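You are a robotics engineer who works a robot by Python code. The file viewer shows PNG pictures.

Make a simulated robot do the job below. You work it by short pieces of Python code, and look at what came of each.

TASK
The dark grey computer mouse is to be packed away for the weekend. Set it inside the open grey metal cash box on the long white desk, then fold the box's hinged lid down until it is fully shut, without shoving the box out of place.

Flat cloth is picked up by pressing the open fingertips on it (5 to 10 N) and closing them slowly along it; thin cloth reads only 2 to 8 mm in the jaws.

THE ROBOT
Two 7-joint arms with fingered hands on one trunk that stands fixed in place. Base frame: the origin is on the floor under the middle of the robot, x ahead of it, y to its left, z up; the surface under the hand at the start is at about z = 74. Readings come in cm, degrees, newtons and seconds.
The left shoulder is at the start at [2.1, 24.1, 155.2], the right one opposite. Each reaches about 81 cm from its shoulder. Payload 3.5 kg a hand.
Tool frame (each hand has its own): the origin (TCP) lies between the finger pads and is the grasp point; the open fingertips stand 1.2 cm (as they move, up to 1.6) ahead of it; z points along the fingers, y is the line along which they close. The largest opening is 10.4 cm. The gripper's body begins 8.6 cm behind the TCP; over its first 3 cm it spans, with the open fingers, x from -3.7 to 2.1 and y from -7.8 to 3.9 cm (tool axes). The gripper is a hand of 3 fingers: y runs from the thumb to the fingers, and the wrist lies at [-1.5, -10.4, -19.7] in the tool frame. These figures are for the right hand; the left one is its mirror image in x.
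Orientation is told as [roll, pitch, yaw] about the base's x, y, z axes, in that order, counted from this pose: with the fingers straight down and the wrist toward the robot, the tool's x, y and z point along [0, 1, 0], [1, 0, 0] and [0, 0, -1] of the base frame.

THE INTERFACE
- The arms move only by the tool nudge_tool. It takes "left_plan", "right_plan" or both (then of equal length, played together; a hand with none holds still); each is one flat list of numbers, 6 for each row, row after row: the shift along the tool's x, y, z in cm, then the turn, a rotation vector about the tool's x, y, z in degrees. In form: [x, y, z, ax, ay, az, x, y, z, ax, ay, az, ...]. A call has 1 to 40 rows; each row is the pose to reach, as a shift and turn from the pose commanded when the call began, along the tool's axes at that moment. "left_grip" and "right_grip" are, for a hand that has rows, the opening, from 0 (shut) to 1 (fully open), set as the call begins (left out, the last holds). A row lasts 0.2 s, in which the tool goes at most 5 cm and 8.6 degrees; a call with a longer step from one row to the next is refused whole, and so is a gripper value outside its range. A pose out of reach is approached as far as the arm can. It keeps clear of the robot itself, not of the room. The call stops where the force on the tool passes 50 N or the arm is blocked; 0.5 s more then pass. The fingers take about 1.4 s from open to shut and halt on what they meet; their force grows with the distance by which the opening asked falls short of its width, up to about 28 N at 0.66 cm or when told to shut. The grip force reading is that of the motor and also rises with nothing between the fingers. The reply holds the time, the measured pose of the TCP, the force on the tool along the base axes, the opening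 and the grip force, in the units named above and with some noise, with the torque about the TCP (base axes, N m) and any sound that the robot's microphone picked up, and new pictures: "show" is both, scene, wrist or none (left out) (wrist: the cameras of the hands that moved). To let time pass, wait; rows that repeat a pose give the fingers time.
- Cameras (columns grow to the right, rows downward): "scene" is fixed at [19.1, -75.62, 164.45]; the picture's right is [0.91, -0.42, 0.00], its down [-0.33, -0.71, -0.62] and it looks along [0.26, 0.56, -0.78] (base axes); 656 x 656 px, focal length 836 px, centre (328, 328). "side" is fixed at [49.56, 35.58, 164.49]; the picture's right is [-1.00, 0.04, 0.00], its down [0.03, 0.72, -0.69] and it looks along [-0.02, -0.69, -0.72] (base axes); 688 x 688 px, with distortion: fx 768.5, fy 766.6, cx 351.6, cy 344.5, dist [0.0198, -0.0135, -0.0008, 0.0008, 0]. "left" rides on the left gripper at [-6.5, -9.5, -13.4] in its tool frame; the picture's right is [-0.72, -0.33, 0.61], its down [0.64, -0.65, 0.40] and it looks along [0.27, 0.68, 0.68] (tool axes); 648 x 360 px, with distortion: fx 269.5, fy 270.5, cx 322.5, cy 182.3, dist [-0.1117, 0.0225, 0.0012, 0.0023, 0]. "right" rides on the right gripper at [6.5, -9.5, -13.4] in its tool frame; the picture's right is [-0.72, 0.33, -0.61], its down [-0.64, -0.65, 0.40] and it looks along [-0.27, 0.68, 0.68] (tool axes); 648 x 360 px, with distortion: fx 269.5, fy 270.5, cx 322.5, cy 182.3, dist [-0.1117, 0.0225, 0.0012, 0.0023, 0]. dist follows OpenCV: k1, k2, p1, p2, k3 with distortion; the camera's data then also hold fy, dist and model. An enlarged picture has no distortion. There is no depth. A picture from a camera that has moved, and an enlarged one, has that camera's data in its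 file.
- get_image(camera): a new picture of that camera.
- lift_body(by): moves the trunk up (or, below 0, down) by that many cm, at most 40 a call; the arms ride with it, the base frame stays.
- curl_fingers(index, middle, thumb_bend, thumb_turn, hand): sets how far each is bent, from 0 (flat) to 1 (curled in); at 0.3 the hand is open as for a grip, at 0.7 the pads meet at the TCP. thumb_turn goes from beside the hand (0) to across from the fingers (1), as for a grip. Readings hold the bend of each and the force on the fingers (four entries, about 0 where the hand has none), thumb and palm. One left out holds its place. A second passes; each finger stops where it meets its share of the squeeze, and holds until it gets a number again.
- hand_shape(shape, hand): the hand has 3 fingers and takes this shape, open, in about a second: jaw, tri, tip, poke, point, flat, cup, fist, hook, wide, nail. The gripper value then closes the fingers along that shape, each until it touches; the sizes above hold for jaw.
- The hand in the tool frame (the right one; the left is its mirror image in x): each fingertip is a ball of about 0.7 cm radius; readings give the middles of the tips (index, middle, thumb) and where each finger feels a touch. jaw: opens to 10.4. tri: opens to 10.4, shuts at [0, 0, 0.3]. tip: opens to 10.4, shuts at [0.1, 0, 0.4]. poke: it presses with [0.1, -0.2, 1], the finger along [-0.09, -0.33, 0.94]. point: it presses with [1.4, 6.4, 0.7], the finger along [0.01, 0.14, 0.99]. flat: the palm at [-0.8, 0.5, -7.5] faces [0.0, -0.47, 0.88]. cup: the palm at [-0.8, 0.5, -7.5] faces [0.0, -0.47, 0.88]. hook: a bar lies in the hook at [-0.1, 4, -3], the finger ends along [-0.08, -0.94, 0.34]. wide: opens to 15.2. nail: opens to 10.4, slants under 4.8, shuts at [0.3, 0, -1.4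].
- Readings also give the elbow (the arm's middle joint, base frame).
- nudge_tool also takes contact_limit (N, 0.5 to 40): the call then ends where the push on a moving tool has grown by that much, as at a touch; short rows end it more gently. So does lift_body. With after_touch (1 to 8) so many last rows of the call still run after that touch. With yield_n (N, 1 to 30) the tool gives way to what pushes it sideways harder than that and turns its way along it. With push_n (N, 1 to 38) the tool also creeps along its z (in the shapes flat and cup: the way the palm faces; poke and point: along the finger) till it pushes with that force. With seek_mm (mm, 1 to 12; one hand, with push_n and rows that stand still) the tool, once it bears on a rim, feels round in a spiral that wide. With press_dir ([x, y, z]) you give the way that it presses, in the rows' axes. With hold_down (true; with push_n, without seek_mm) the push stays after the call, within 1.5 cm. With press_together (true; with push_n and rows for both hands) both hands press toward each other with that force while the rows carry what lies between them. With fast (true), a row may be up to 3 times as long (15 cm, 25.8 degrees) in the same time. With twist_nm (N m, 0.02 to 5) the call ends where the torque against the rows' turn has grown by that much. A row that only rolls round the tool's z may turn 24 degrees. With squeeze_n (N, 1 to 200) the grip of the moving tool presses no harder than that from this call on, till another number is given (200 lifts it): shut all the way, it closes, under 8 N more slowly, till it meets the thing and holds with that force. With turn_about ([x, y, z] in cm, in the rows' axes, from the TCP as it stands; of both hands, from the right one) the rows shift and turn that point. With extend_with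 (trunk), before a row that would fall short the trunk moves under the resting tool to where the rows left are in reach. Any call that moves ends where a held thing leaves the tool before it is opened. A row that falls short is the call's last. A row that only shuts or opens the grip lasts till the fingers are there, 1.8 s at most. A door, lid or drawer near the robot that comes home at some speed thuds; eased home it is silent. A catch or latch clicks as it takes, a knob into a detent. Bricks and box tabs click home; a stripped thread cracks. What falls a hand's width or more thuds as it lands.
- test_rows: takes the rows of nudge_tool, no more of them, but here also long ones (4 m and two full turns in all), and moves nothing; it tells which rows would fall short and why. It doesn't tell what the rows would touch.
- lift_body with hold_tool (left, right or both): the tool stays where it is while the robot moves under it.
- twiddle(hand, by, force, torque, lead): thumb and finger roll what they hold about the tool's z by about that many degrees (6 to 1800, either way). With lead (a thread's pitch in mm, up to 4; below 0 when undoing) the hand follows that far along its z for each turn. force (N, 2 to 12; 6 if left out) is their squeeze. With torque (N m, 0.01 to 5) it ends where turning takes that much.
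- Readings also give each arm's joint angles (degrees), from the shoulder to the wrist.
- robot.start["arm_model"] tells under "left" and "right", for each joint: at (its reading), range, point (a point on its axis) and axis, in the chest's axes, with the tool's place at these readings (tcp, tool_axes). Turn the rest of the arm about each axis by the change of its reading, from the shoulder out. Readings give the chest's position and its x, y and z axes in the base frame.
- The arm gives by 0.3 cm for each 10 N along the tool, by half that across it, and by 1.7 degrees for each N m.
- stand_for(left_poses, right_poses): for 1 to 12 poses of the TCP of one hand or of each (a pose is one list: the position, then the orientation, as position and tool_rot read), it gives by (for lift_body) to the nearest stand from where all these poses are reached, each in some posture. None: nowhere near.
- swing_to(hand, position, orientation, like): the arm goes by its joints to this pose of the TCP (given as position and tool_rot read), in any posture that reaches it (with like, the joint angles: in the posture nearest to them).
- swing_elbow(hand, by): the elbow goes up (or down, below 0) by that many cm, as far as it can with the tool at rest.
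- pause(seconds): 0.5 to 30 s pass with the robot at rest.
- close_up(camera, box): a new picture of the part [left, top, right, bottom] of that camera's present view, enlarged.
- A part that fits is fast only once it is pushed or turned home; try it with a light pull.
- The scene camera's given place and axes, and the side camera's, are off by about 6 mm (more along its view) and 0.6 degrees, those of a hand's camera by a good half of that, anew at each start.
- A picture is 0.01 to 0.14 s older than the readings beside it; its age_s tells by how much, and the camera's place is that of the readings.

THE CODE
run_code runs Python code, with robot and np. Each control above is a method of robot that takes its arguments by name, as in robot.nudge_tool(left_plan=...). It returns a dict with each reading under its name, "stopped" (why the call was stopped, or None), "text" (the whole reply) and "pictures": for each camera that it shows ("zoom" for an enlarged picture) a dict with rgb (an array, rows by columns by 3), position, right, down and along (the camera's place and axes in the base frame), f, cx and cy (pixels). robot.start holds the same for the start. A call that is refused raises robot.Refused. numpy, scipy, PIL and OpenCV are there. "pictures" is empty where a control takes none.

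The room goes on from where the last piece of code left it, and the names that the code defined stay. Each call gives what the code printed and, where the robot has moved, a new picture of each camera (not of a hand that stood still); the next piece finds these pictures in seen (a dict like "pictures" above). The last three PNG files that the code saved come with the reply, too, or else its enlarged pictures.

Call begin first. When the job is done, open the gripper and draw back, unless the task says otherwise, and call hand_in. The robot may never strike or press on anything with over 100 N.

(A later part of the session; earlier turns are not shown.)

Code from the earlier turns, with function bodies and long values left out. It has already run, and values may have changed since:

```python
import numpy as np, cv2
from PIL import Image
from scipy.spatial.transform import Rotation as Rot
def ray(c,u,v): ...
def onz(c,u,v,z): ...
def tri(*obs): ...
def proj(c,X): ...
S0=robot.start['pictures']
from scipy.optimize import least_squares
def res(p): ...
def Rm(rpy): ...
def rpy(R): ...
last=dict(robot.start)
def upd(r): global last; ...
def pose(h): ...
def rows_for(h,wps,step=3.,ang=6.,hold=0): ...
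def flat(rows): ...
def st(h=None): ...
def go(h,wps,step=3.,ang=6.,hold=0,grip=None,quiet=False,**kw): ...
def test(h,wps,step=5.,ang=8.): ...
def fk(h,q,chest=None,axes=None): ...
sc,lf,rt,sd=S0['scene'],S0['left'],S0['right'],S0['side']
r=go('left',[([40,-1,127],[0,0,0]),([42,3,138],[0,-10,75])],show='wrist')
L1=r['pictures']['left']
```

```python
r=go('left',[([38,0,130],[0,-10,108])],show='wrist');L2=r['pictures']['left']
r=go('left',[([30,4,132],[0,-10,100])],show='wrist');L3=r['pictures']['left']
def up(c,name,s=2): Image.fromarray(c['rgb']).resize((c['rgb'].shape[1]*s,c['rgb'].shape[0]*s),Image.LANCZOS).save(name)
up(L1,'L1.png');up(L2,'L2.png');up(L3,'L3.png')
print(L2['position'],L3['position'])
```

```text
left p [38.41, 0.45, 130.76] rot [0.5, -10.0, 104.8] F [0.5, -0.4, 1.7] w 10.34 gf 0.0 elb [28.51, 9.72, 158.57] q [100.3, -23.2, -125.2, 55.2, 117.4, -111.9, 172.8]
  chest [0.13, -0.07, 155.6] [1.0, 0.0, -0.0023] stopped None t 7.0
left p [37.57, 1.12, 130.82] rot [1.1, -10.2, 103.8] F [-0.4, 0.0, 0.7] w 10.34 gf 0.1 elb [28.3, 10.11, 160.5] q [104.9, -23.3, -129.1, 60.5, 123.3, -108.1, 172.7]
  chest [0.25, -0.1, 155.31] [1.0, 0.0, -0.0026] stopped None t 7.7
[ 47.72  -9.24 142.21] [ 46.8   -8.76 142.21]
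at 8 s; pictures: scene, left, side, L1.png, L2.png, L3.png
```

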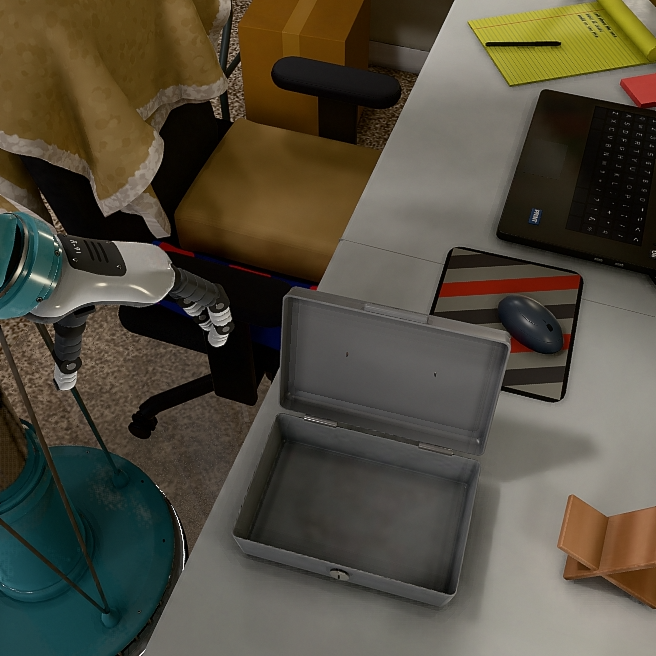

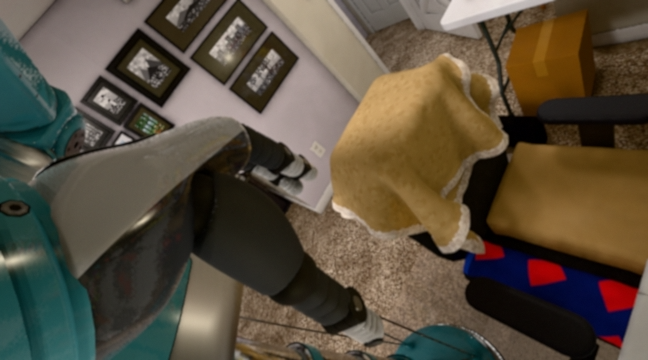

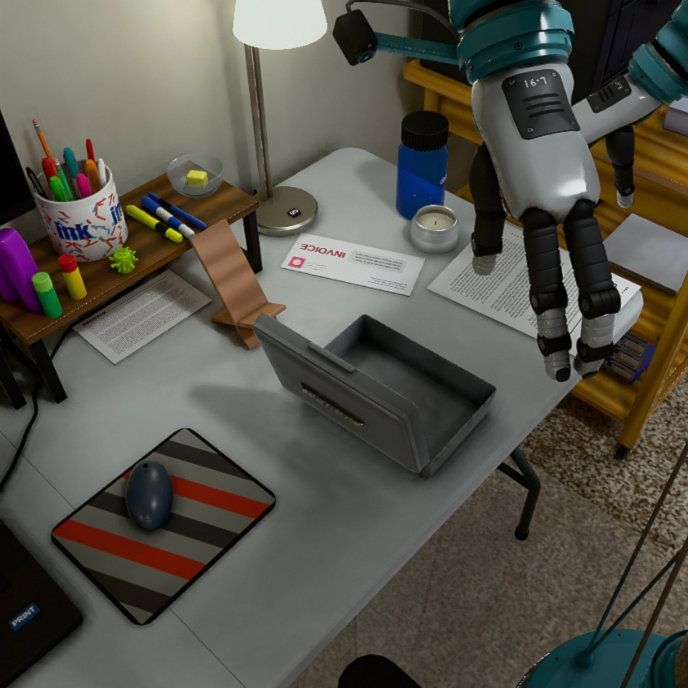

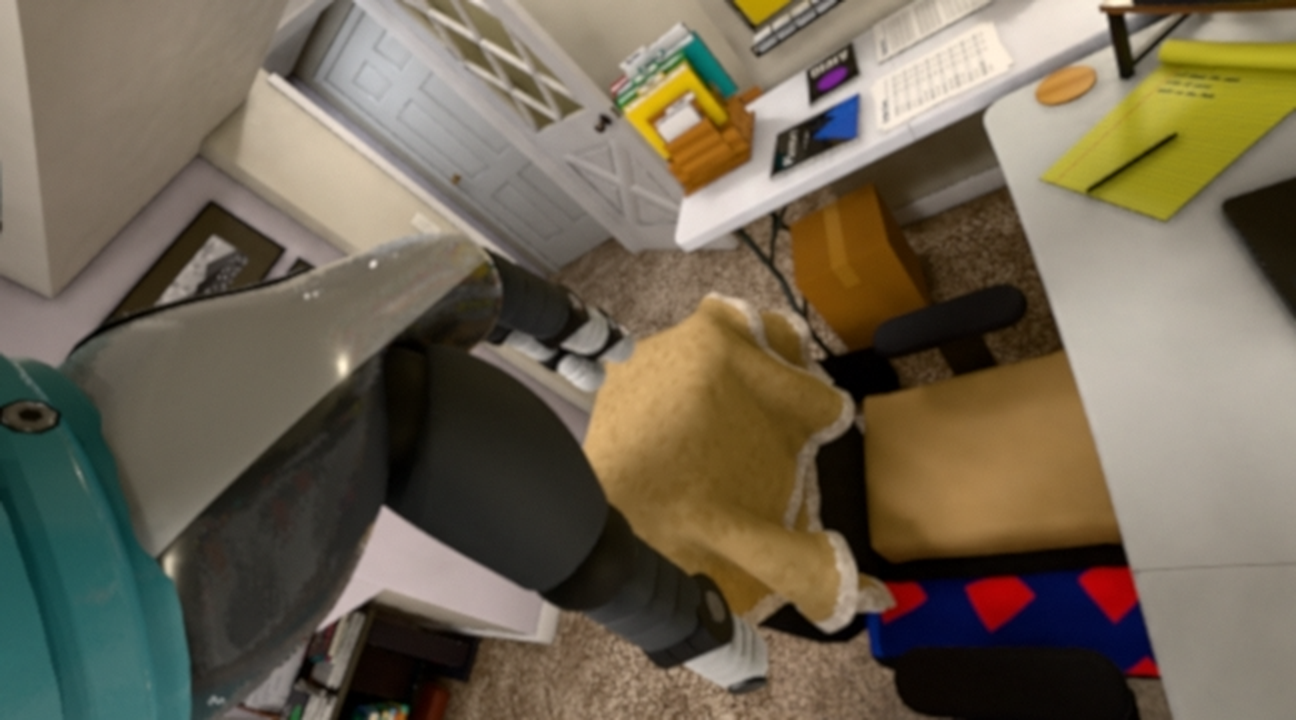

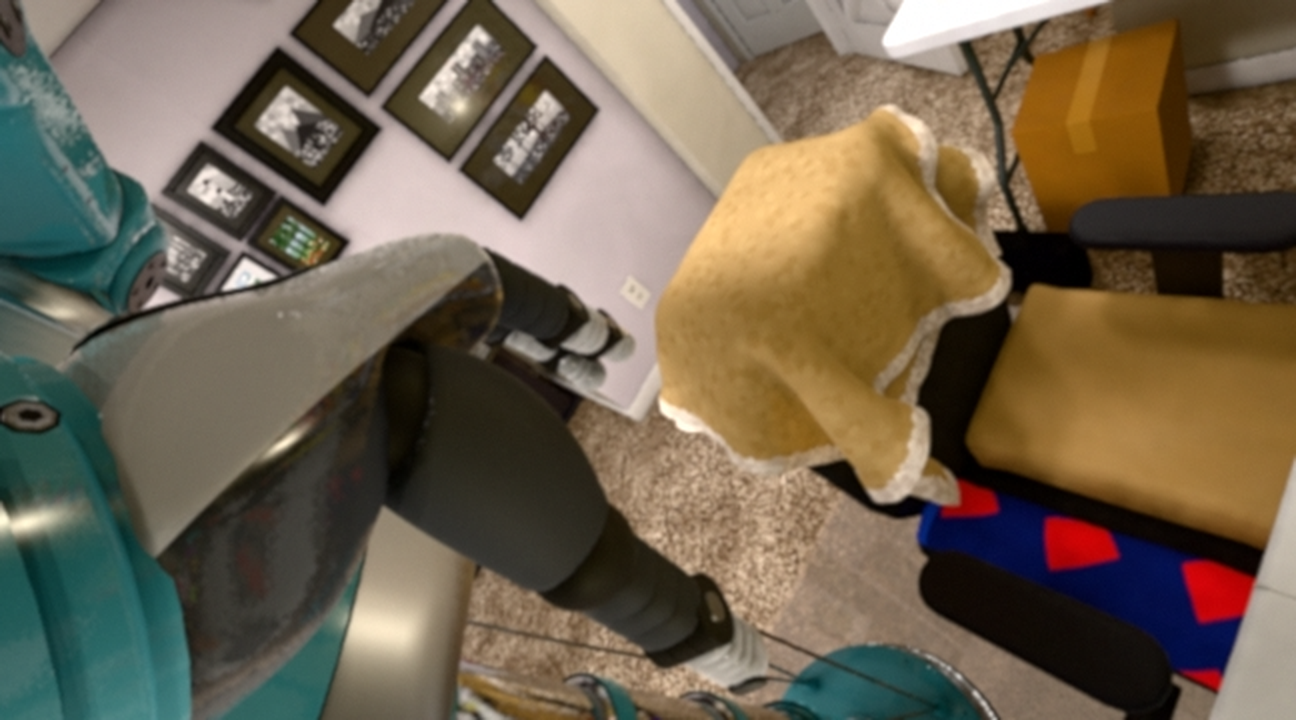

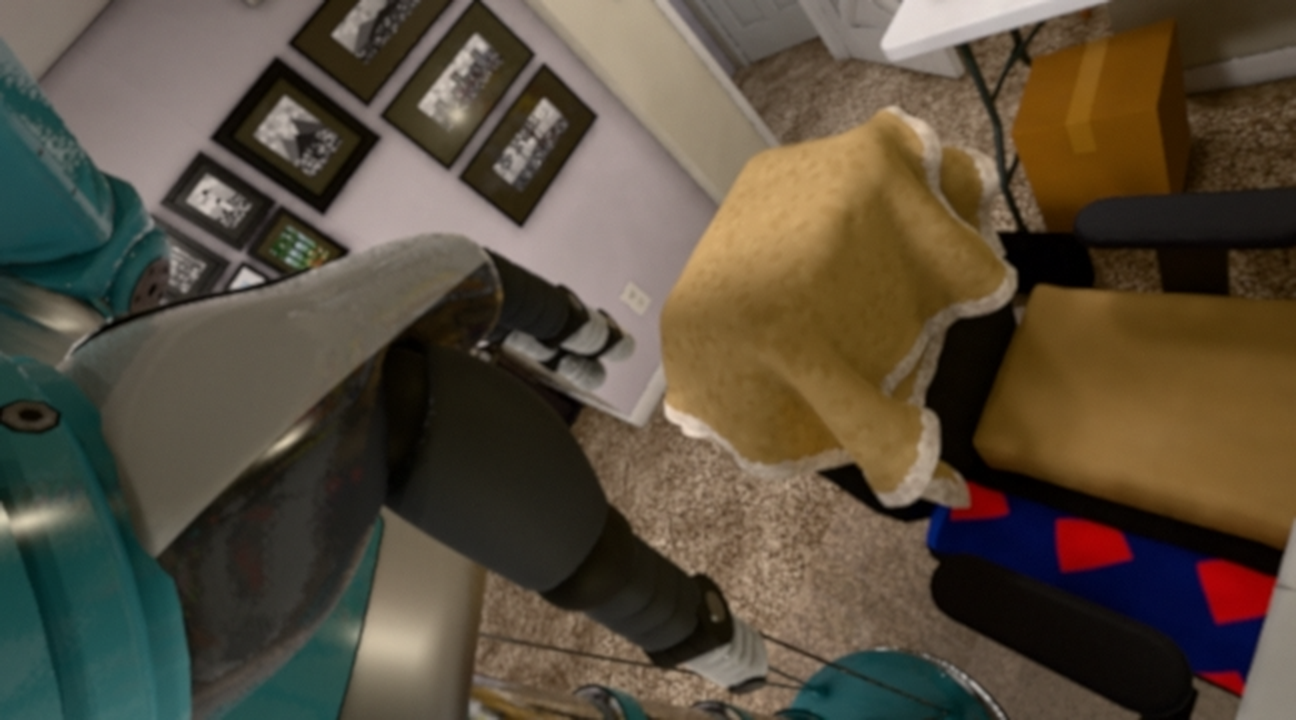

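```python
print('fringe far top',tri((L1,357,149),(L2,444,54)))
print('fringe b',tri((L1,426,203),(L2,503,139),(sc,226,88)))
print('fringe a',tri((L1,421,270),(L2,460,208),(sc,161,142)))
print('fringe near',tri((L1,380,305),(L2,385,233)))
print('fold',tri((L1,338,252),(L2,382,172)))
for z in (80,90,100,110,120):
    print(z,[onz(L2,u/2,v/2,z).round(0) for u,v in[(660,320),(750,155),(662,405),(760,470),(765,345)]])
print('fringe back',tri((L2,380,234),(sc,0,140)))
```

```text
fringe far top (array([ 55.65,  59.51, 101.86]), [0.14, 0.14])
fringe b (array([58.13, 51.96, 69.84]), [0.64, 0.69, 0.23])
fringe a (array([39.85, 31.19, 78.79]), [0.46, 0.58, 0.14])
fringe near (array([ 35.03,  10.07, 115.45]), [0.72, 0.72])
fold (array([29.19, 39.93, 97.35]), [1.26, 1.26])
80 [array([-1., 80., 80.]), array([ 31., 117.,  80.]), array([-1., 56., 80.]), array([16., 34., 80.]), array([22., 56., 80.])]
90 [array([ 7., 66., 90.]), array([34., 97., 90.]), array([ 6., 46., 90.]), array([21., 27., 90.]), array([26., 46., 90.])]
100 [array([ 15.,  51., 100.]), array([ 36.,  77., 100.]), array([ 14.,  35., 100.]), array([ 26.,  20., 100.]), array([ 30.,  35., 100.])]
110 [array([ 23.,  37., 110.]), array([ 39.,  56., 110.]), array([ 22.,  25., 110.]), array([ 31.,  13., 110.]), array([ 34.,  25., 110.])]
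120 [array([ 30.,  23., 120.]), array([ 42.,  36., 120.]), array([ 30.,  14., 120.]), array([ 36.,   6., 120.]), array([ 38.,  14., 120.])]
fringe back (array([17.83, 31.52, 85.45]), [1.23, 1.23])
at 8 s; pictures: none, as the robot has not moved
```

```python
r=go('left',[([42,3,138],[0,-10,75]),([40,-1,132],[0,0,0])])
r=upd(robot.lift_body(by=-10));st();print(r['text'])
```

```text
left p [40.17, -1.21, 132.02] rot [-0.1, -0.2, -0.1] F [-1.1, 1.2, 0.5] w 10.34 gf 0.0 elb [31.99, 27.25, 159.67] q [100.1, 11.2, -105.8, 113.9, 56.8, -83.2, 108.6]
  chest [0.17, 0.04, 155.09] [1.0, 0.0, -0.0025] stopped None t 11.8
left p [40.26, -1.2, 122.14] rot [-0.1, -0.2, -0.2] F [-0.5, -0.1, -0.2] w 10.34 gf 0.0 elb [30.84, 27.73, 135.26] q [70.7, 12.3, -77.7, 114.7, 36.3, -106.7, 87.4]
right p [22.51, -34.23, 103.01] rot [-0.1, 0.0, 0.3] F [-0.1, 0.3, -0.6] w 10.36 gf 0.1 elb [-13.79, -44.31, 129.37] q [-52.2, 40.5, 12.1, 136.3, 16.7, -47.5, 28.8]
  chest [0.46, 0.04, 145.19] [0.9999, 0.0, -0.0125] stopped None t 13.6
t: 13.6
left_position: [40.26, -1.2, 122.14]
left_tool_rot: [-0.1, -0.2, -0.2]
left_ft_force: [-0.5, -0.1, -0.2]
left_wrist_torque: [-0.02, 0.01, -0.02]
left_width: 10.34
left_finger_force: 0.0
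left_shape: jaw
left_bend: [0.3, 0.3, 0.3, 0.97]
left_finger forces: [0.0, 0.0, 0.0, 0.0, 0.1, 0.0]
left_fingertips: [[-0.62, 5.84, 0.32], [1.12, 5.92, 0.44], [-0.06, -5.84, 0.26]]
left_joint angles: [70.7, 12.3, -77.7, 114.7, 36.3, -106.7, 87.4]
left_elbow: [30.84, 27.73, 135.26]
right_position: [22.51, -34.23, 103.01]
right_tool_rot: [-0.1, 0.0, 0.3]
right_ft_force: [-0.1, 0.3, -0.6]
right_wrist_torque: [0.0, -0.03, -0.02]
right_width: 10.36
right_finger_force: 0.1
right_shape: jaw
right_bend: [0.3, 0.3, 0.3, 0.97]
right_finger forces: [0.1, 0.1, 0.0, 0.0, 0.1, 0.0]
right_fingertips: [[0.57, 5.82, 0.34], [-1.12, 5.89, 0.45], [0.08, -5.93, 0.21]]
right_joint angles: [-52.2, 40.5, 12.1, 136.3, 16.7, -47.5, 28.8]
right_elbow: [-13.79, -44.31, 129.37]
trunk travel left (down, up): [-54.6, 20.8]
chest position: [0.46, 0.04, 145.19]
chest axes: [[0.9999, 0.0, -0.0125], [0.0, 1.0, 0.0], [0.0125, 0.0, 0.9999]]
at 14 s; pictures: scene, right, left, side
```

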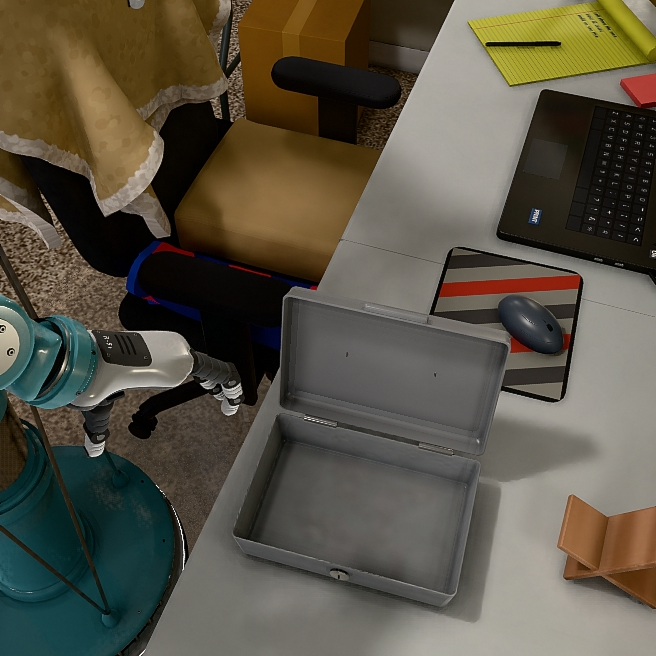

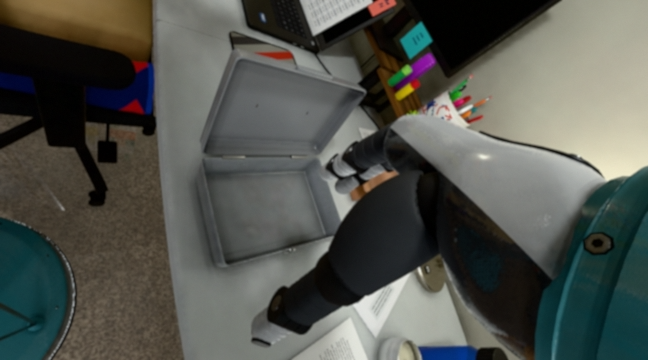

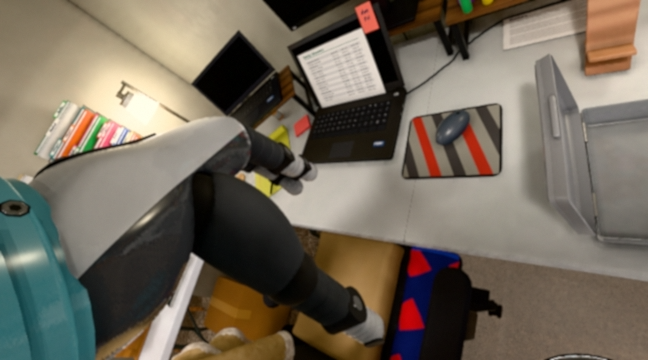

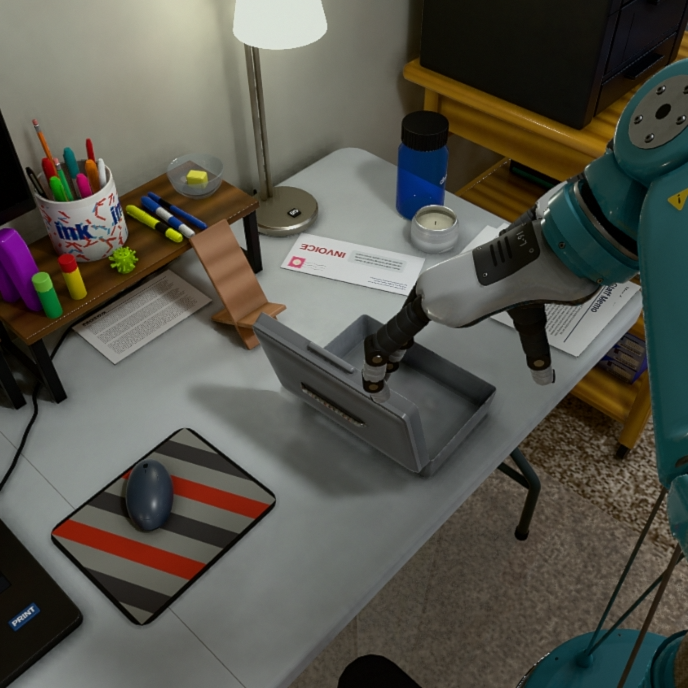

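```python
import time
t0=time.time()
def sf(h,poses):
    r=robot.stand_for(**{h+'_poses':poses});return r.get('by',r['text'])
for pitch in(0,-10,-20,-30,-40):
    print(pitch,[(x,sf('right',[[x,-22.9,76,0,pitch,10]])) for x in (68,71,74.7,78,82,86,90)],time.time()-t0)
```

```text
0 [(68, -40.0), (71, -50.0), (74.7, -50.0), (78, -50.0), (82, None), (86, None), (90, None)] 1.636526346206665
-10 [(68, -40.0), (71, -40.0), (74.7, -50.0), (78, -50.0), (82, -50.0), (86, None), (90, None)] 3.2744712829589844
-20 [(68, -40.0), (71, -40.0), (74.7, -50.0), (78, -50.0), (82, -50.0), (86, -50.0), (90, None)] 4.84192967414856
-30 [(68, -40.0), (71, -40.0), (74.7, -50.0), (78, -50.0), (82, -50.0), (86, -50.0), (90, None)] 6.426995754241943
-40 [(68, -40.0), (71, -40.0), (74.7, -50.0), (78, -50.0), (82, -50.0), (86, -50.0), (90, -50.0)] 8.119553565979004
at 14 s; pictures: scene, side
```

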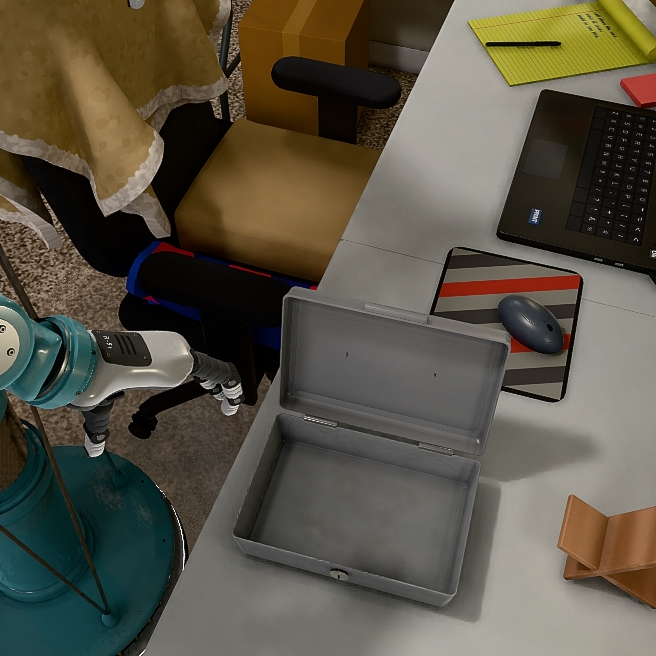

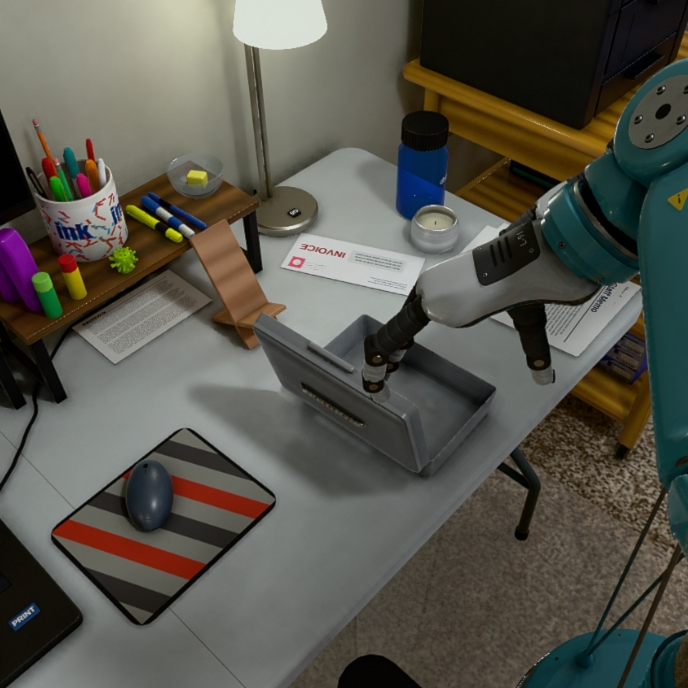

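```python
print(robot.stand_for(right_poses=[[74.7,-22.7,76,0,0,0]]))
print(robot.stand_for(right_poses=[[74.7,-22.7,76,0,0,0],[74.7,-22.7,90,0,0,0],[40.8,-38,76,0,0,0]])['text'])
# horizontal reach: wrist position at given TCP
def wrist(p,rp,h='right'): 
    return np.array(p)+Rm(rp)@np.array([-1.5 if h=='right' else 1.5,-10.4,-19.7])
for wz in (70,80,90,100,110,120,130):
    out=[]
    for wx in np.arange(54,84,2):
        rp=[0,-40,0];p=np.array([wx,-24,wz])-wrist([0,0,0],rp)
        out.append((int(wx),sf('right',[list(map(float,p))+rp])))
        if out[-1][1] is None:break
    print(wz,out)
```

```text
{'stopped': None, 'text': 'by: -50.0', 'by': -50.0, 'pictures': {}}
by: -40.0
70 [(54, -50.0), (56, -50.0), (58, -50.0), (60, -50.0), (62, -50.0), (64, -50.0), (66, -50.0), (68, None)]
80 [(54, -50.0), (56, -50.0), (58, -50.0), (60, -50.0), (62, -50.0), (64, -50.0), (66, -50.0), (68, -50.0), (70, -50.0), (72, None)]
90 [(54, -40.0), (56, -40.0), (58, -50.0), (60, -50.0), (62, -50.0), (64, -50.0), (66, -50.0), (68, -50.0), (70, -50.0), (72, None)]
100 [(54, -40.0), (56, -40.0), (58, -40.0), (60, -50.0), (62, -50.0), (64, -50.0), (66, -50.0), (68, -50.0), (70, -50.0), (72, None)]
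110 [(54, -30.0), (56, -40.0), (58, -40.0), (60, -50.0), (62, -50.0), (64, -50.0), (66, -50.0), (68, -50.0), (70, None)]
120 [(54, -30.0), (56, -40.0), (58, -40.0), (60, -40.0), (62, -40.0), (64, -40.0), (66, None)]
130 [(54, -30.0), (56, -30.0), (58, -30.0), (60, -30.0), (62, None)]
at 14 s; pictures: scene, side
```

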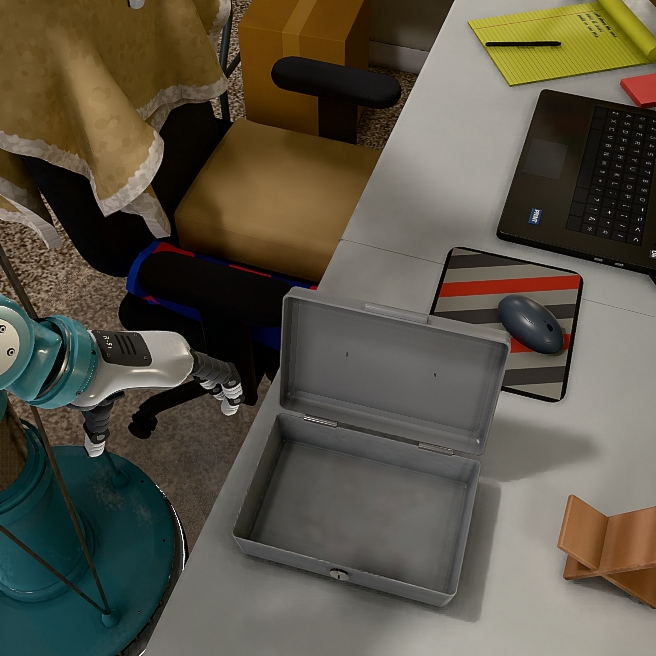

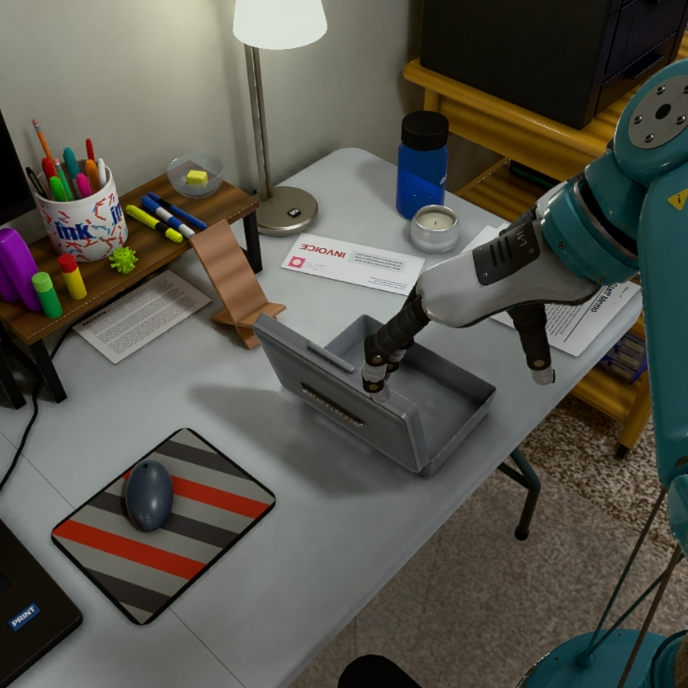

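```python
for h in('left','right'):
    P,R=fk(h,last[h+'_joint angles']);print(h,P.round(1).tolist(),rpy(R).round(1))
for q in([150,10,-70,45,30,-40,80],[150,5,-60,40,0,0,60],[140,10,-80,60,30,-40,80]):
    P,R=fk('left',q);print(q,P[[1,3,5,7]].round(1).tolist(),rpy(R).round(1))
```

```text
left [[2.5, 17.4, 145.2], [2.5, 24.1, 145.2], [10.8, 26.0, 142.1], [30.9, 27.8, 135.4], [32.4, 18.7, 137.0], [29.7, 0.6, 141.9], [33.1, 0.6, 137.5], [40.3, -1.0, 122.2]] [-0.1 -0.2 -0. ]
right [[2.5, -17.3, 145.2], [2.5, -24.0, 145.2], [-3.0, -29.9, 141.0], [-13.8, -44.1, 129.3], [-5.4, -42.5, 125.6], [12.1, -35.7, 122.8], [15.4, -35.7, 118.4], [22.5, -34.1, 103.1]] [-0.1 -0.   0.3]
[150, 10, -70, 45, 30, -40, 80] [[2.5, 24.1, 145.2], [17.0, 26.7, 171.6], [24.2, 14.1, 195.5], [41.1, 9.1, 209.3]] [-118.2  -67.4   92.8]
[150, 5, -60, 40, 0, 0, 60] [[2.5, 24.1, 145.2], [16.7, 24.2, 171.9], [22.3, 12.7, 196.8], [28.6, 0.4, 214.4]] [ 140.7  -42.6 -161.4]
[140, 10, -80, 60, 30, -40, 80] [[2.5, 24.1, 145.2], [21.8, 26.5, 168.4], [31.9, 7.4, 186.1], [50.4, -1.2, 195.3]] [-60.1 -82.   36.1]
at 14 s; pictures: none, as the robot has not moved
```

```python
q=[145,18,-60,40,0,0,60]
P,R=fk('left',q);print(P[[1,3,5,7]].round(1).tolist(),rpy(R).round(1))
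r=upd(robot.swing_to(hand='left',position=[float(x) for x in P[7]],orientation=[float(x) for x in rpy(R)],like=q));st('left')
print(test('right',[([35,-34,112],[0,0,0]),([55,-28,115],[0,0,5])]))
```

```text
[[2.5, 24.1, 145.2], [18.5, 31.0, 169.9], [27.4, 25.3, 195.8], [36.5, 17.4, 214.6]] [ 153.6  -50.7 -163.6]
left p [37.66, 16.19, 213.82] rot [150.4, -49.7, -160.8] F [7.6, -9.5, -35.4] w 9.28 gf 0.0 elb [18.69, 31.37, 169.39] q [144.2, 18.5, -60.5, 41.2, 5.4, 1.4, 53.7]
  chest [0.87, -0.21, 145.17] [0.9999, 0.0, -0.016] stopped None t 17.1
every row is in reach
right fingertips at the last pose, as now bent (base frame): [[60.5, -26.5, 114.9], [60.7, -28.2, 114.8], [48.9, -28.2, 115.0]]
at 17 s; pictures: scene, right, left, side
```

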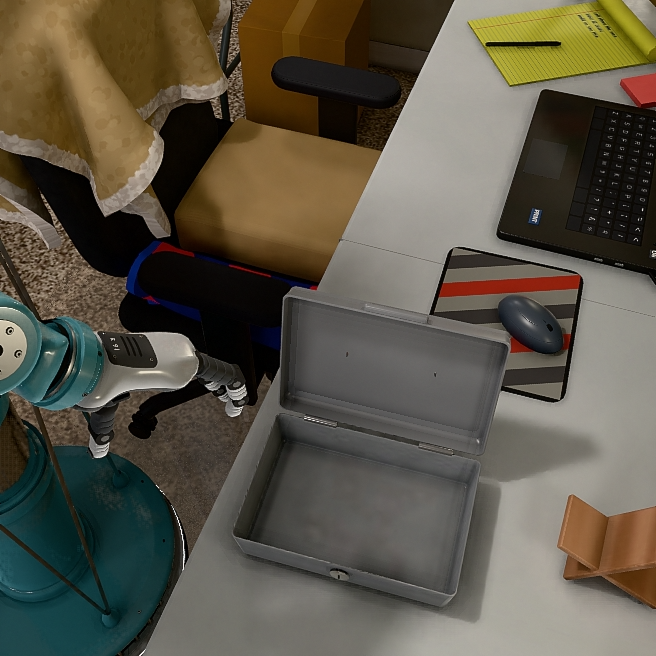

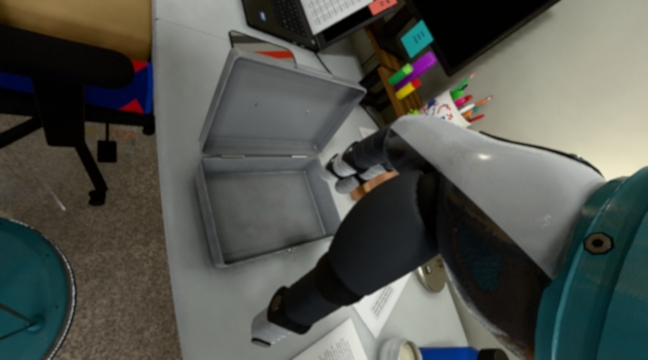

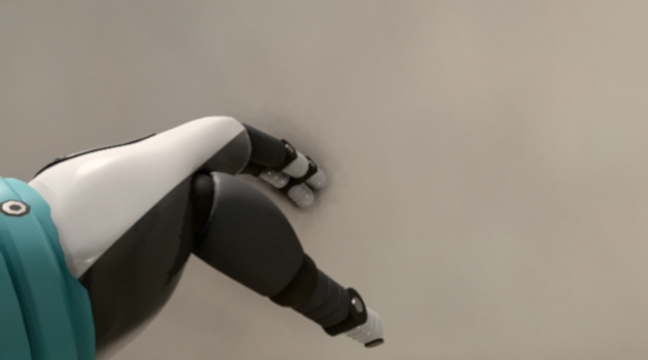

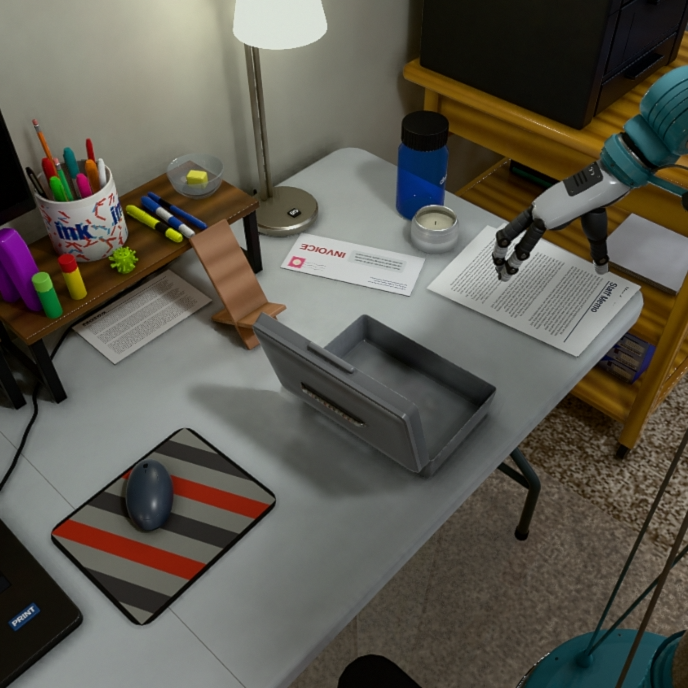

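```python
print(r['text'])
p,R=pose('left')
r=go('left',[(p+[0,0,-8],None)],step=2,show='wrist')
print(r['text'])
```

```text
t: 17.1
left_position: [37.66, 16.19, 213.82]
left_tool_rot: [150.4, -49.7, -160.8]
left_ft_force: [7.6, -9.5, -35.4]
left_wrist_torque: [0.75, -0.54, 0.3]
left_width: 9.28
left_finger_force: 0.0
left_shape: jaw
left_bend: [0.37, 0.42, 0.33, 0.97]
left_finger forces: [14.2, 23.9, 0.0, 0.1, 0.1, 0.0]
left_fingertips: [[-1.03, 4.88, 0.53], [0.73, 4.2, 0.46], [-0.06, -5.84, 0.26]]
left_touch: [[-0.68, 5.4, 1.1], [1.1, 4.9, 0.76], -]
left_joint angles: [144.2, 18.5, -60.5, 41.2, 5.4, 1.4, 53.7]
left_elbow: [18.69, 31.37, 169.39]
right_position: [22.72, -34.46, 102.87]
right_tool_rot: [0.1, 0.2, 0.1]
right_ft_force: [0.5, -0.8, -0.1]
right_wrist_torque: [0.01, 0.0, 0.01]
right_width: 10.36
right_finger_force: 0.2
right_shape: jaw
right_bend: [0.3, 0.3, 0.3, 0.97]
right_finger forces: [0.0, 0.0, 0.0, 0.1, 0.0, 0.1]
right_fingertips: [[0.57, 5.82, 0.34], [-1.12, 5.89, 0.45], [0.08, -5.93, 0.21]]
right_joint angles: [-52.2, 40.4, 12.3, 136.5, 16.9, -47.7, 28.7]
right_elbow: [-13.74, -44.31, 129.31]
trunk travel left (down, up): [-54.6, 20.8]
chest position: [0.87, -0.21, 145.17]
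chest axes: [[0.9999, 0.0, -0.016], [0.0, 1.0, 0.0018], [0.016, -0.0018, 0.9999]]
left p [37.17, 16.69, 205.46] rot [150.5, -48.7, -160.6] F [0.0, -0.2, -0.3] w 8.67 gf 0.0 elb [23.95, 37.52, 161.77] q [124.5, 29.7, -46.1, 76.5, -0.9, -13.7, 49.5]
  chest [0.4, -0.03, 145.05] [0.9999, 0.0, -0.013] stopped None t 19.8
t: 19.8
left_position: [37.17, 16.69, 205.46]
left_tool_rot: [150.5, -48.7, -160.6]
left_ft_force: [0.0, -0.2, -0.3]
left_wrist_torque: [0.01, -0.01, 0.0]
left_width: 8.67
left_finger_force: 0.0
left_shape: jaw
left_bend: [0.36, 0.36, 0.37, 0.98]
left_finger forces: [0.0, 0.0, 0.1, 0.0, 0.0, 0.0]
left_fingertips: [[-0.61, 5.1, 0.37], [1.0, 5.2, 0.41], [0.04, -5.19, 0.27]]
left_joint angles: [124.5, 29.7, -46.1, 76.5, -0.9, -13.7, 49.5]
left_elbow: [23.95, 37.52, 161.77]
right_position: [22.45, -34.22, 102.97]
right_tool_rot: [-0.1, 0.0, 0.1]
right_ft_force: [1.3, -1.5, -0.3]
right_wrist_torque: [-0.02, 0.0, 0.02]
right_width: 10.36
right_finger_force: 0.1
right_shape: jaw
right_bend: [0.3, 0.3, 0.3, 0.97]
right_finger forces: [0.0, 0.0, 0.0, 0.1, 0.1, 0.0]
right_fingertips: [[0.57, 5.82, 0.34], [-1.12, 5.89, 0.45], [0.08, -5.93, 0.21]]
right_joint angles: [-52.1, 40.4, 12.2, 136.3, 16.8, -47.6, 28.6]
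right_elbow: [-13.96, -44.19, 129.4]
left joints allow a turn about the tool's z of: [100.0, -180.0]
trunk travel left (down, up): [-54.5, 20.9]
chest position: [0.4, -0.03, 145.05]
chest axes: [[0.9999, 0.0, -0.013], [0.0, 1.0, 0.0002], [0.013, -0.0002, 0.9999]]
at 20 s; pictures: scene, left, side
```

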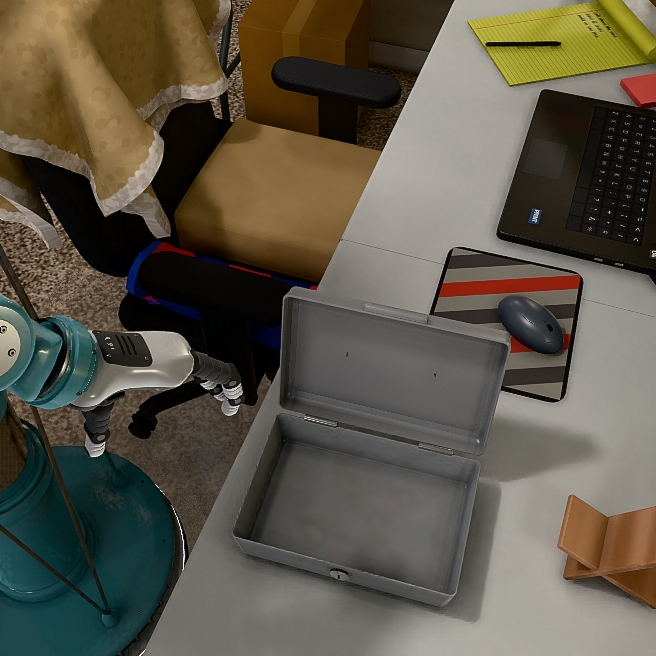

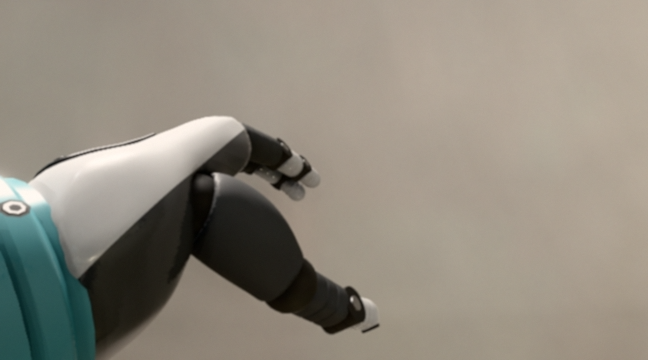

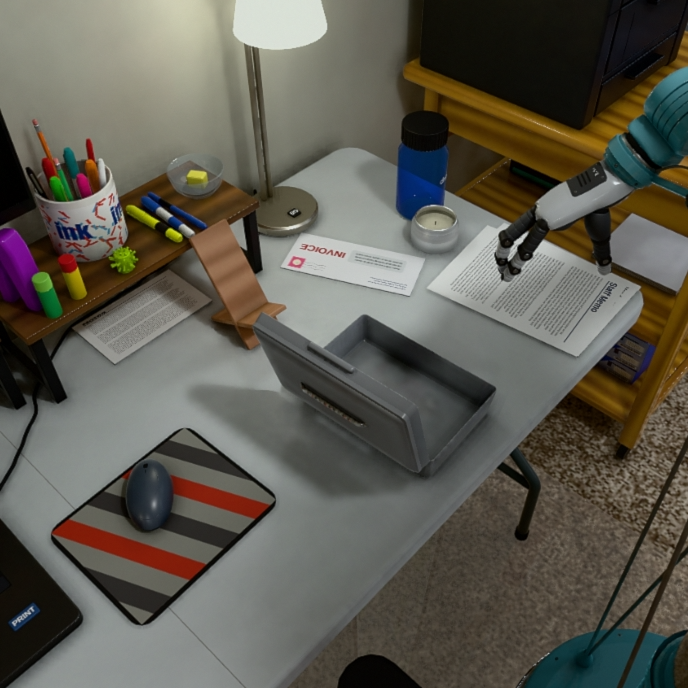

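```python
r=go('right',[([35,-34,114],[0,0,0]),([58,-27,114],[0,0,5])])
r=upd(robot.lift_body(by=-15,hold_tool='right'));st()
r=upd(robot.lift_body(by=-10,hold_tool='right'));st()
```

```text
right p [57.99, -26.74, 114.21] rot [-0.1, 0.3, 5.0] F [-0.3, 0.8, -0.4] w 10.36 gf 0.1 elb [22.16, -38.06, 126.57] q [42.2, 29.5, -28.5, 84.1, 32.0, -74.5, 17.2]
  chest [0.37, 0.0, 145.04] [0.9999, 0.0001, -0.0127] stopped None t 23.2
left p [37.2, 16.66, 190.58] rot [150.5, -48.7, -160.6] F [0.5, 0.1, -0.5] w 8.67 gf 0.0 elb [27.37, 35.73, 146.39] q [123.9, 26.2, -36.1, 79.4, 17.1, -17.5, 24.3]
right p [57.92, -26.69, 114.28] rot [-0.1, 0.1, 4.9] F [-0.1, 0.3, -0.1] w 10.36 gf 0.1 elb [27.37, -38.9, 117.25] q [59.0, 31.3, -25.1, 93.6, 38.6, -96.3, 19.8]
  chest [2.26, -0.0, 130.19] [0.998, 0.0, -0.0634] stopped None t 26.1
left p [37.4, 16.67, 180.61] rot [150.5, -48.7, -160.6] F [-0.4, 0.4, 0.3] w 8.67 gf 0.1 elb [30.53, 34.64, 135.49] q [125.6, 22.9, -27.8, 83.1, 25.3, -23.6, 10.3]
right p [58.01, -26.78, 114.12] rot [-0.1, 0.2, 4.9] F [-0.6, 1.0, -0.8] w 10.36 gf 0.0 elb [32.32, -38.11, 112.57] q [75.3, 30.2, -23.1, 94.4, 42.8, -110.0, 20.8]
  chest [4.7, -0.1, 120.29] [0.9915, 0.0, -0.1301] stopped None t 28.4
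at 28 s; pictures: scene, right, left, side
```

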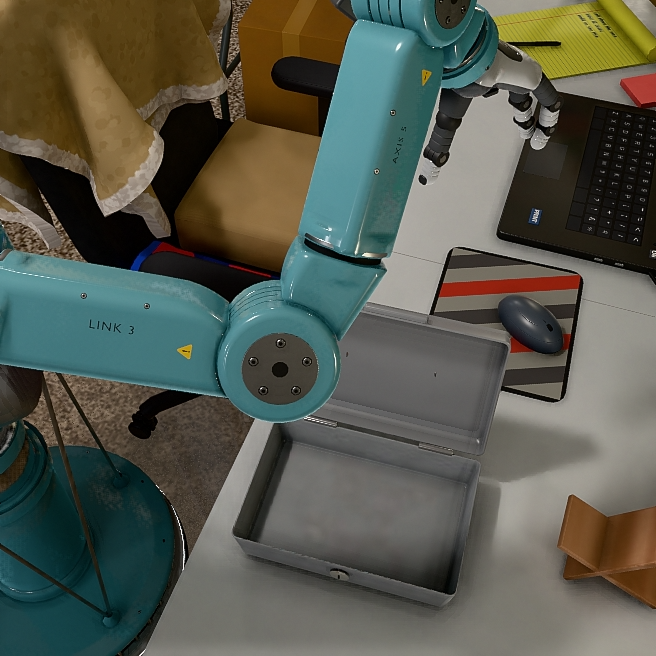

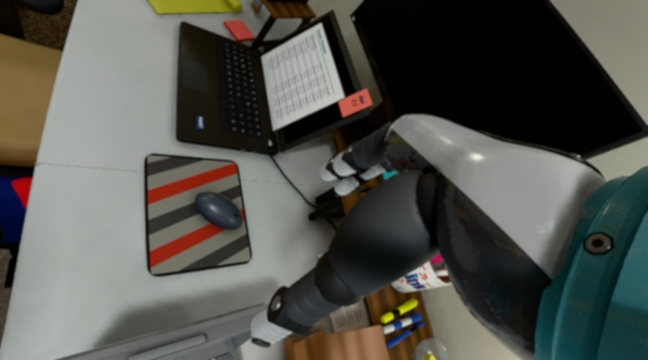

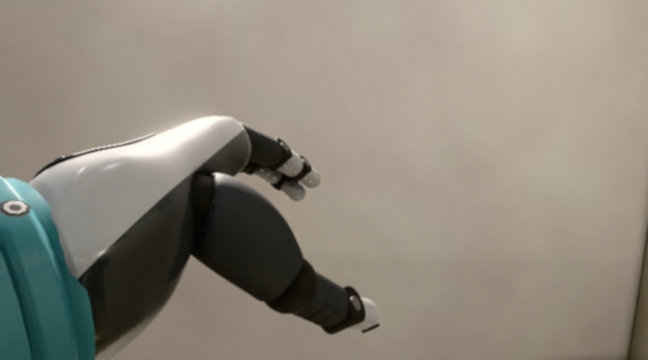

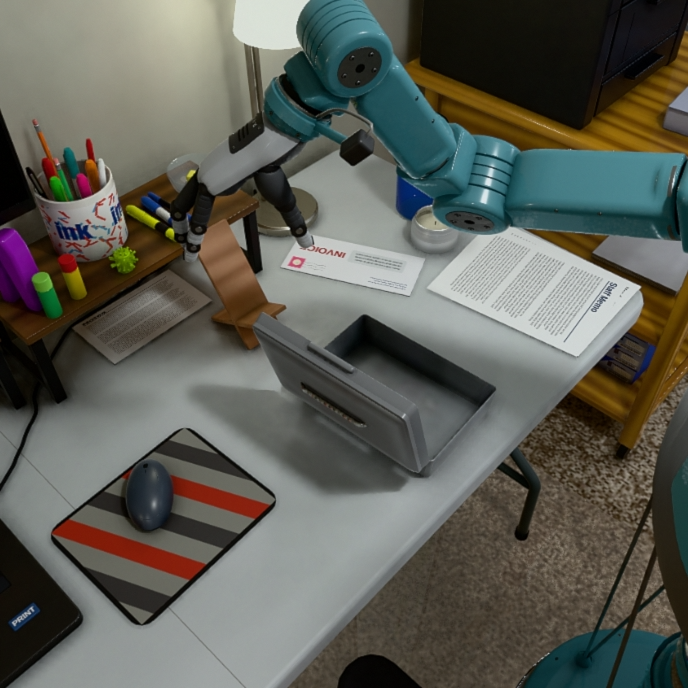

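```python
C1=seen['right']
# box frame
A=np.array([26.14,-36.34,79.85]);B=np.array([44.42,-52.26,79.85])
e=(B-A)/np.linalg.norm(B-A);n=np.array([-e[1],e[0],0]);zz=np.array([0,0,1.])
FM=(A+B)/2
def bx(P): P=np.array(P,float)-FM; return np.stack([P@e,P@n,P[...,2]+FM[2]],-1)
def wd(a,b,z): return FM+a*e+b*n+np.array([0,0,z-FM[2]])
print(e,n,bx([39.93,-20.36,95.84]),bx([58.34,-36.54,95.8]),bx([37.19,-23.52,80]),bx([46.92,-25.84,96.13]),bx([52.22,-30.23,96.23]))
th0=np.radians(104.8)
lidpts=np.array([wd(a,17-r*np.cos(th0)+t*np.sin(th0),79.9+r*np.sin(th0)+t*np.cos(th0)) for a in np.linspace(-12.5,12.5,26) for r in np.linspace(0,16.8,8) for t in(0,2.2)]+[wd(a,21.8,97.3) for a in np.linspace(-3.5,3.5,8)])
cz=np.array([155.1,145.1,130.19,120.29]);cx_=np.array([.11,.42,2.26,4.7]);ct=np.degrees(np.arcsin([.0025,.0127,.0634,.1301]))
def chest_at(z):
    x=np.polyval(np.polyfit(cz,cx_,2),z);t=np.radians(np.polyval(np.polyfit(cz,ct,2),z))
    return np.array([x,0,z]),np.array([[np.cos(t),0,-np.sin(t)],[0,1,0],[np.sin(t),0,np.cos(t)]])
def segd(P,a,b):
    t=np.clip((P-a)@(b-a)/((b-a)@(b-a)),0,1);return np.linalg.norm(P-a-t[:,None]*(b-a),axis=1).min()
def clear(P): return min(segd(lidpts,P[1],P[3]),segd(lidpts,P[3],P[4]),segd(lidpts,P[4],P[5]),segd(lidpts,P[5],P[6]))
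def ik(h,p,R,q0,q3=None,chest=None,axes=None):
    rg=np.array(robot.start['arm_model'][h]['range'])
    def f(q):
        P,Rt=fk(h,q,chest,axes)
        o=list(P[7]-p)+list(Rot.from_matrix(Rt.T@R).as_rotvec()*30)
        o+=[(q[2]-q3)*.3] if q3 is not None else list((q-q0)*1e-3)
        return o
    s=least_squares(f,np.clip(q0,rg[:,0]+1,rg[:,1]-1),bounds=(rg[:,0],rg[:,1]),max_nfev=60)
    return s.x,np.linalg.norm(s.fun[:6])
for z in(111,108,105,101):
    c,ax=chest_at(z)
    q=np.array([90,25,-60,50,60,-60,40.])
    for q3 in(-60,-90,-110,-130,-145):
        q,err=ik('right',np.array([74.7,-22.9,75.7]),Rm([0,0,8]),q,q3,c,ax);P,_=fk('right',q,c,ax)
        print(z,c[0].round(1),q3,q.round(0),round(err,2),P[3].round(1),'clear',round(clear(P),1))
```

```text
[ 0.75410796 -0.65675048  0.        ] [0.65675048 0.75410796 0.        ] [-12.21600438  21.10723423  95.84      ] [12.29334583 20.99654373 95.8       ] [-12.20692868  16.92475678  80.        ] [-3.34579715 21.56540845 96.13      ] [ 3.53410962 21.73565203 96.23      ]
111 7.7 -60 [ 78.  17. -60.  35.  54. -47.   9.] 0.0 [ 37.3 -30.2 100. ] clear 0.5
111 7.7 -90 [ 87.  19. -90.  35.  77. -39.  14.] 0.0 [ 38.1 -31.  102.7] clear 1.6
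111 7.7 -110 [  92.   18. -110.   35.   94.  -33.   15.] 0.0 [ 38.6 -30.6 104.6] clear 2.9
111 7.7 -130 [  97.   15. -130.   35.  116.  -27.   12.] 0.0 [ 39.1 -29.7 106.3] clear 4.3
111 7.7 -145 [ 100.   12. -145.   35.  135.  -23.    5.] 0.0 [ 39.4 -28.6 107.4] clear 5.2
108 8.8 -60 [ 80.  22. -60.  49.  51. -54.  16.] 0.0 [ 37.6 -33.2  97.1] clear 0.2
108 8.8 -90 [ 91.  25. -90.  49.  71. -43.  23.] 0.0 [ 38.5 -34.3 101.3] clear 1.3
108 8.8 -110 [  99.   24. -110.   49.   85.  -36.   26.] 0.0 [ 39.2 -33.8 104.1] clear 2.7
108 8.8 -130 [ 106.   20. -130.   49.  104.  -28.   24.] 0.0 [ 39.8 -32.4 106.7] clear 4.2
108 8.8 -145 [ 110.   16. -145.   49.  123.  -22.   18.] 0.0 [ 40.3 -30.7 108.4] clear 5.4
105 10.0 -60 [ 82.  27. -60.  58.  51. -59.  20.] 0.0 [ 38.3 -35.4  94.7] clear 0.6
105 10.0 -90 [ 96.  30. -90.  58.  68. -48.  28.] 0.0 [ 39.1 -36.6  99.8] clear 1.2
105 10.0 -110 [ 105.   28. -110.   58.   81.  -39.   32.] 0.0 [ 39.7 -36.  103.2] clear 2.9
105 10.0 -130 [ 113.   24. -130.   58.   97.  -30.   32.] 0.0 [ 40.3 -34.4 106.5] clear 4.3
105 10.0 -145 [ 119.   19. -145.   58.  114.  -22.   28.] 0.0 [ 40.8 -32.3 108.6] clear 5.4
101 11.7 -60 [ 87.  31. -60.  68.  52. -65.  24.] 0.0 [ 39.4 -37.5  91.9] clear 0.3
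101 11.7 -90 [103.  35. -90.  68.  68. -53.  33.] 0.0 [ 39.9 -38.9  97.8] clear 0.4
101 11.7 -110 [ 113.   33. -110.   68.   79.  -44.   37.] 0.0 [ 40.3 -38.3 101.8] clear 2.3
101 11.7 -130 [ 123.   28. -130.   68.   92.  -33.   38.] 0.0 [ 40.8 -36.4 105.6] clear 4.0
101 11.7 -145 [ 129.   22. -145.   68.  107.  -25.   35.] 0.0 [ 41.1 -34.  108.3] clear 5.3
at 28 s; pictures: none, as the robot has not moved
```

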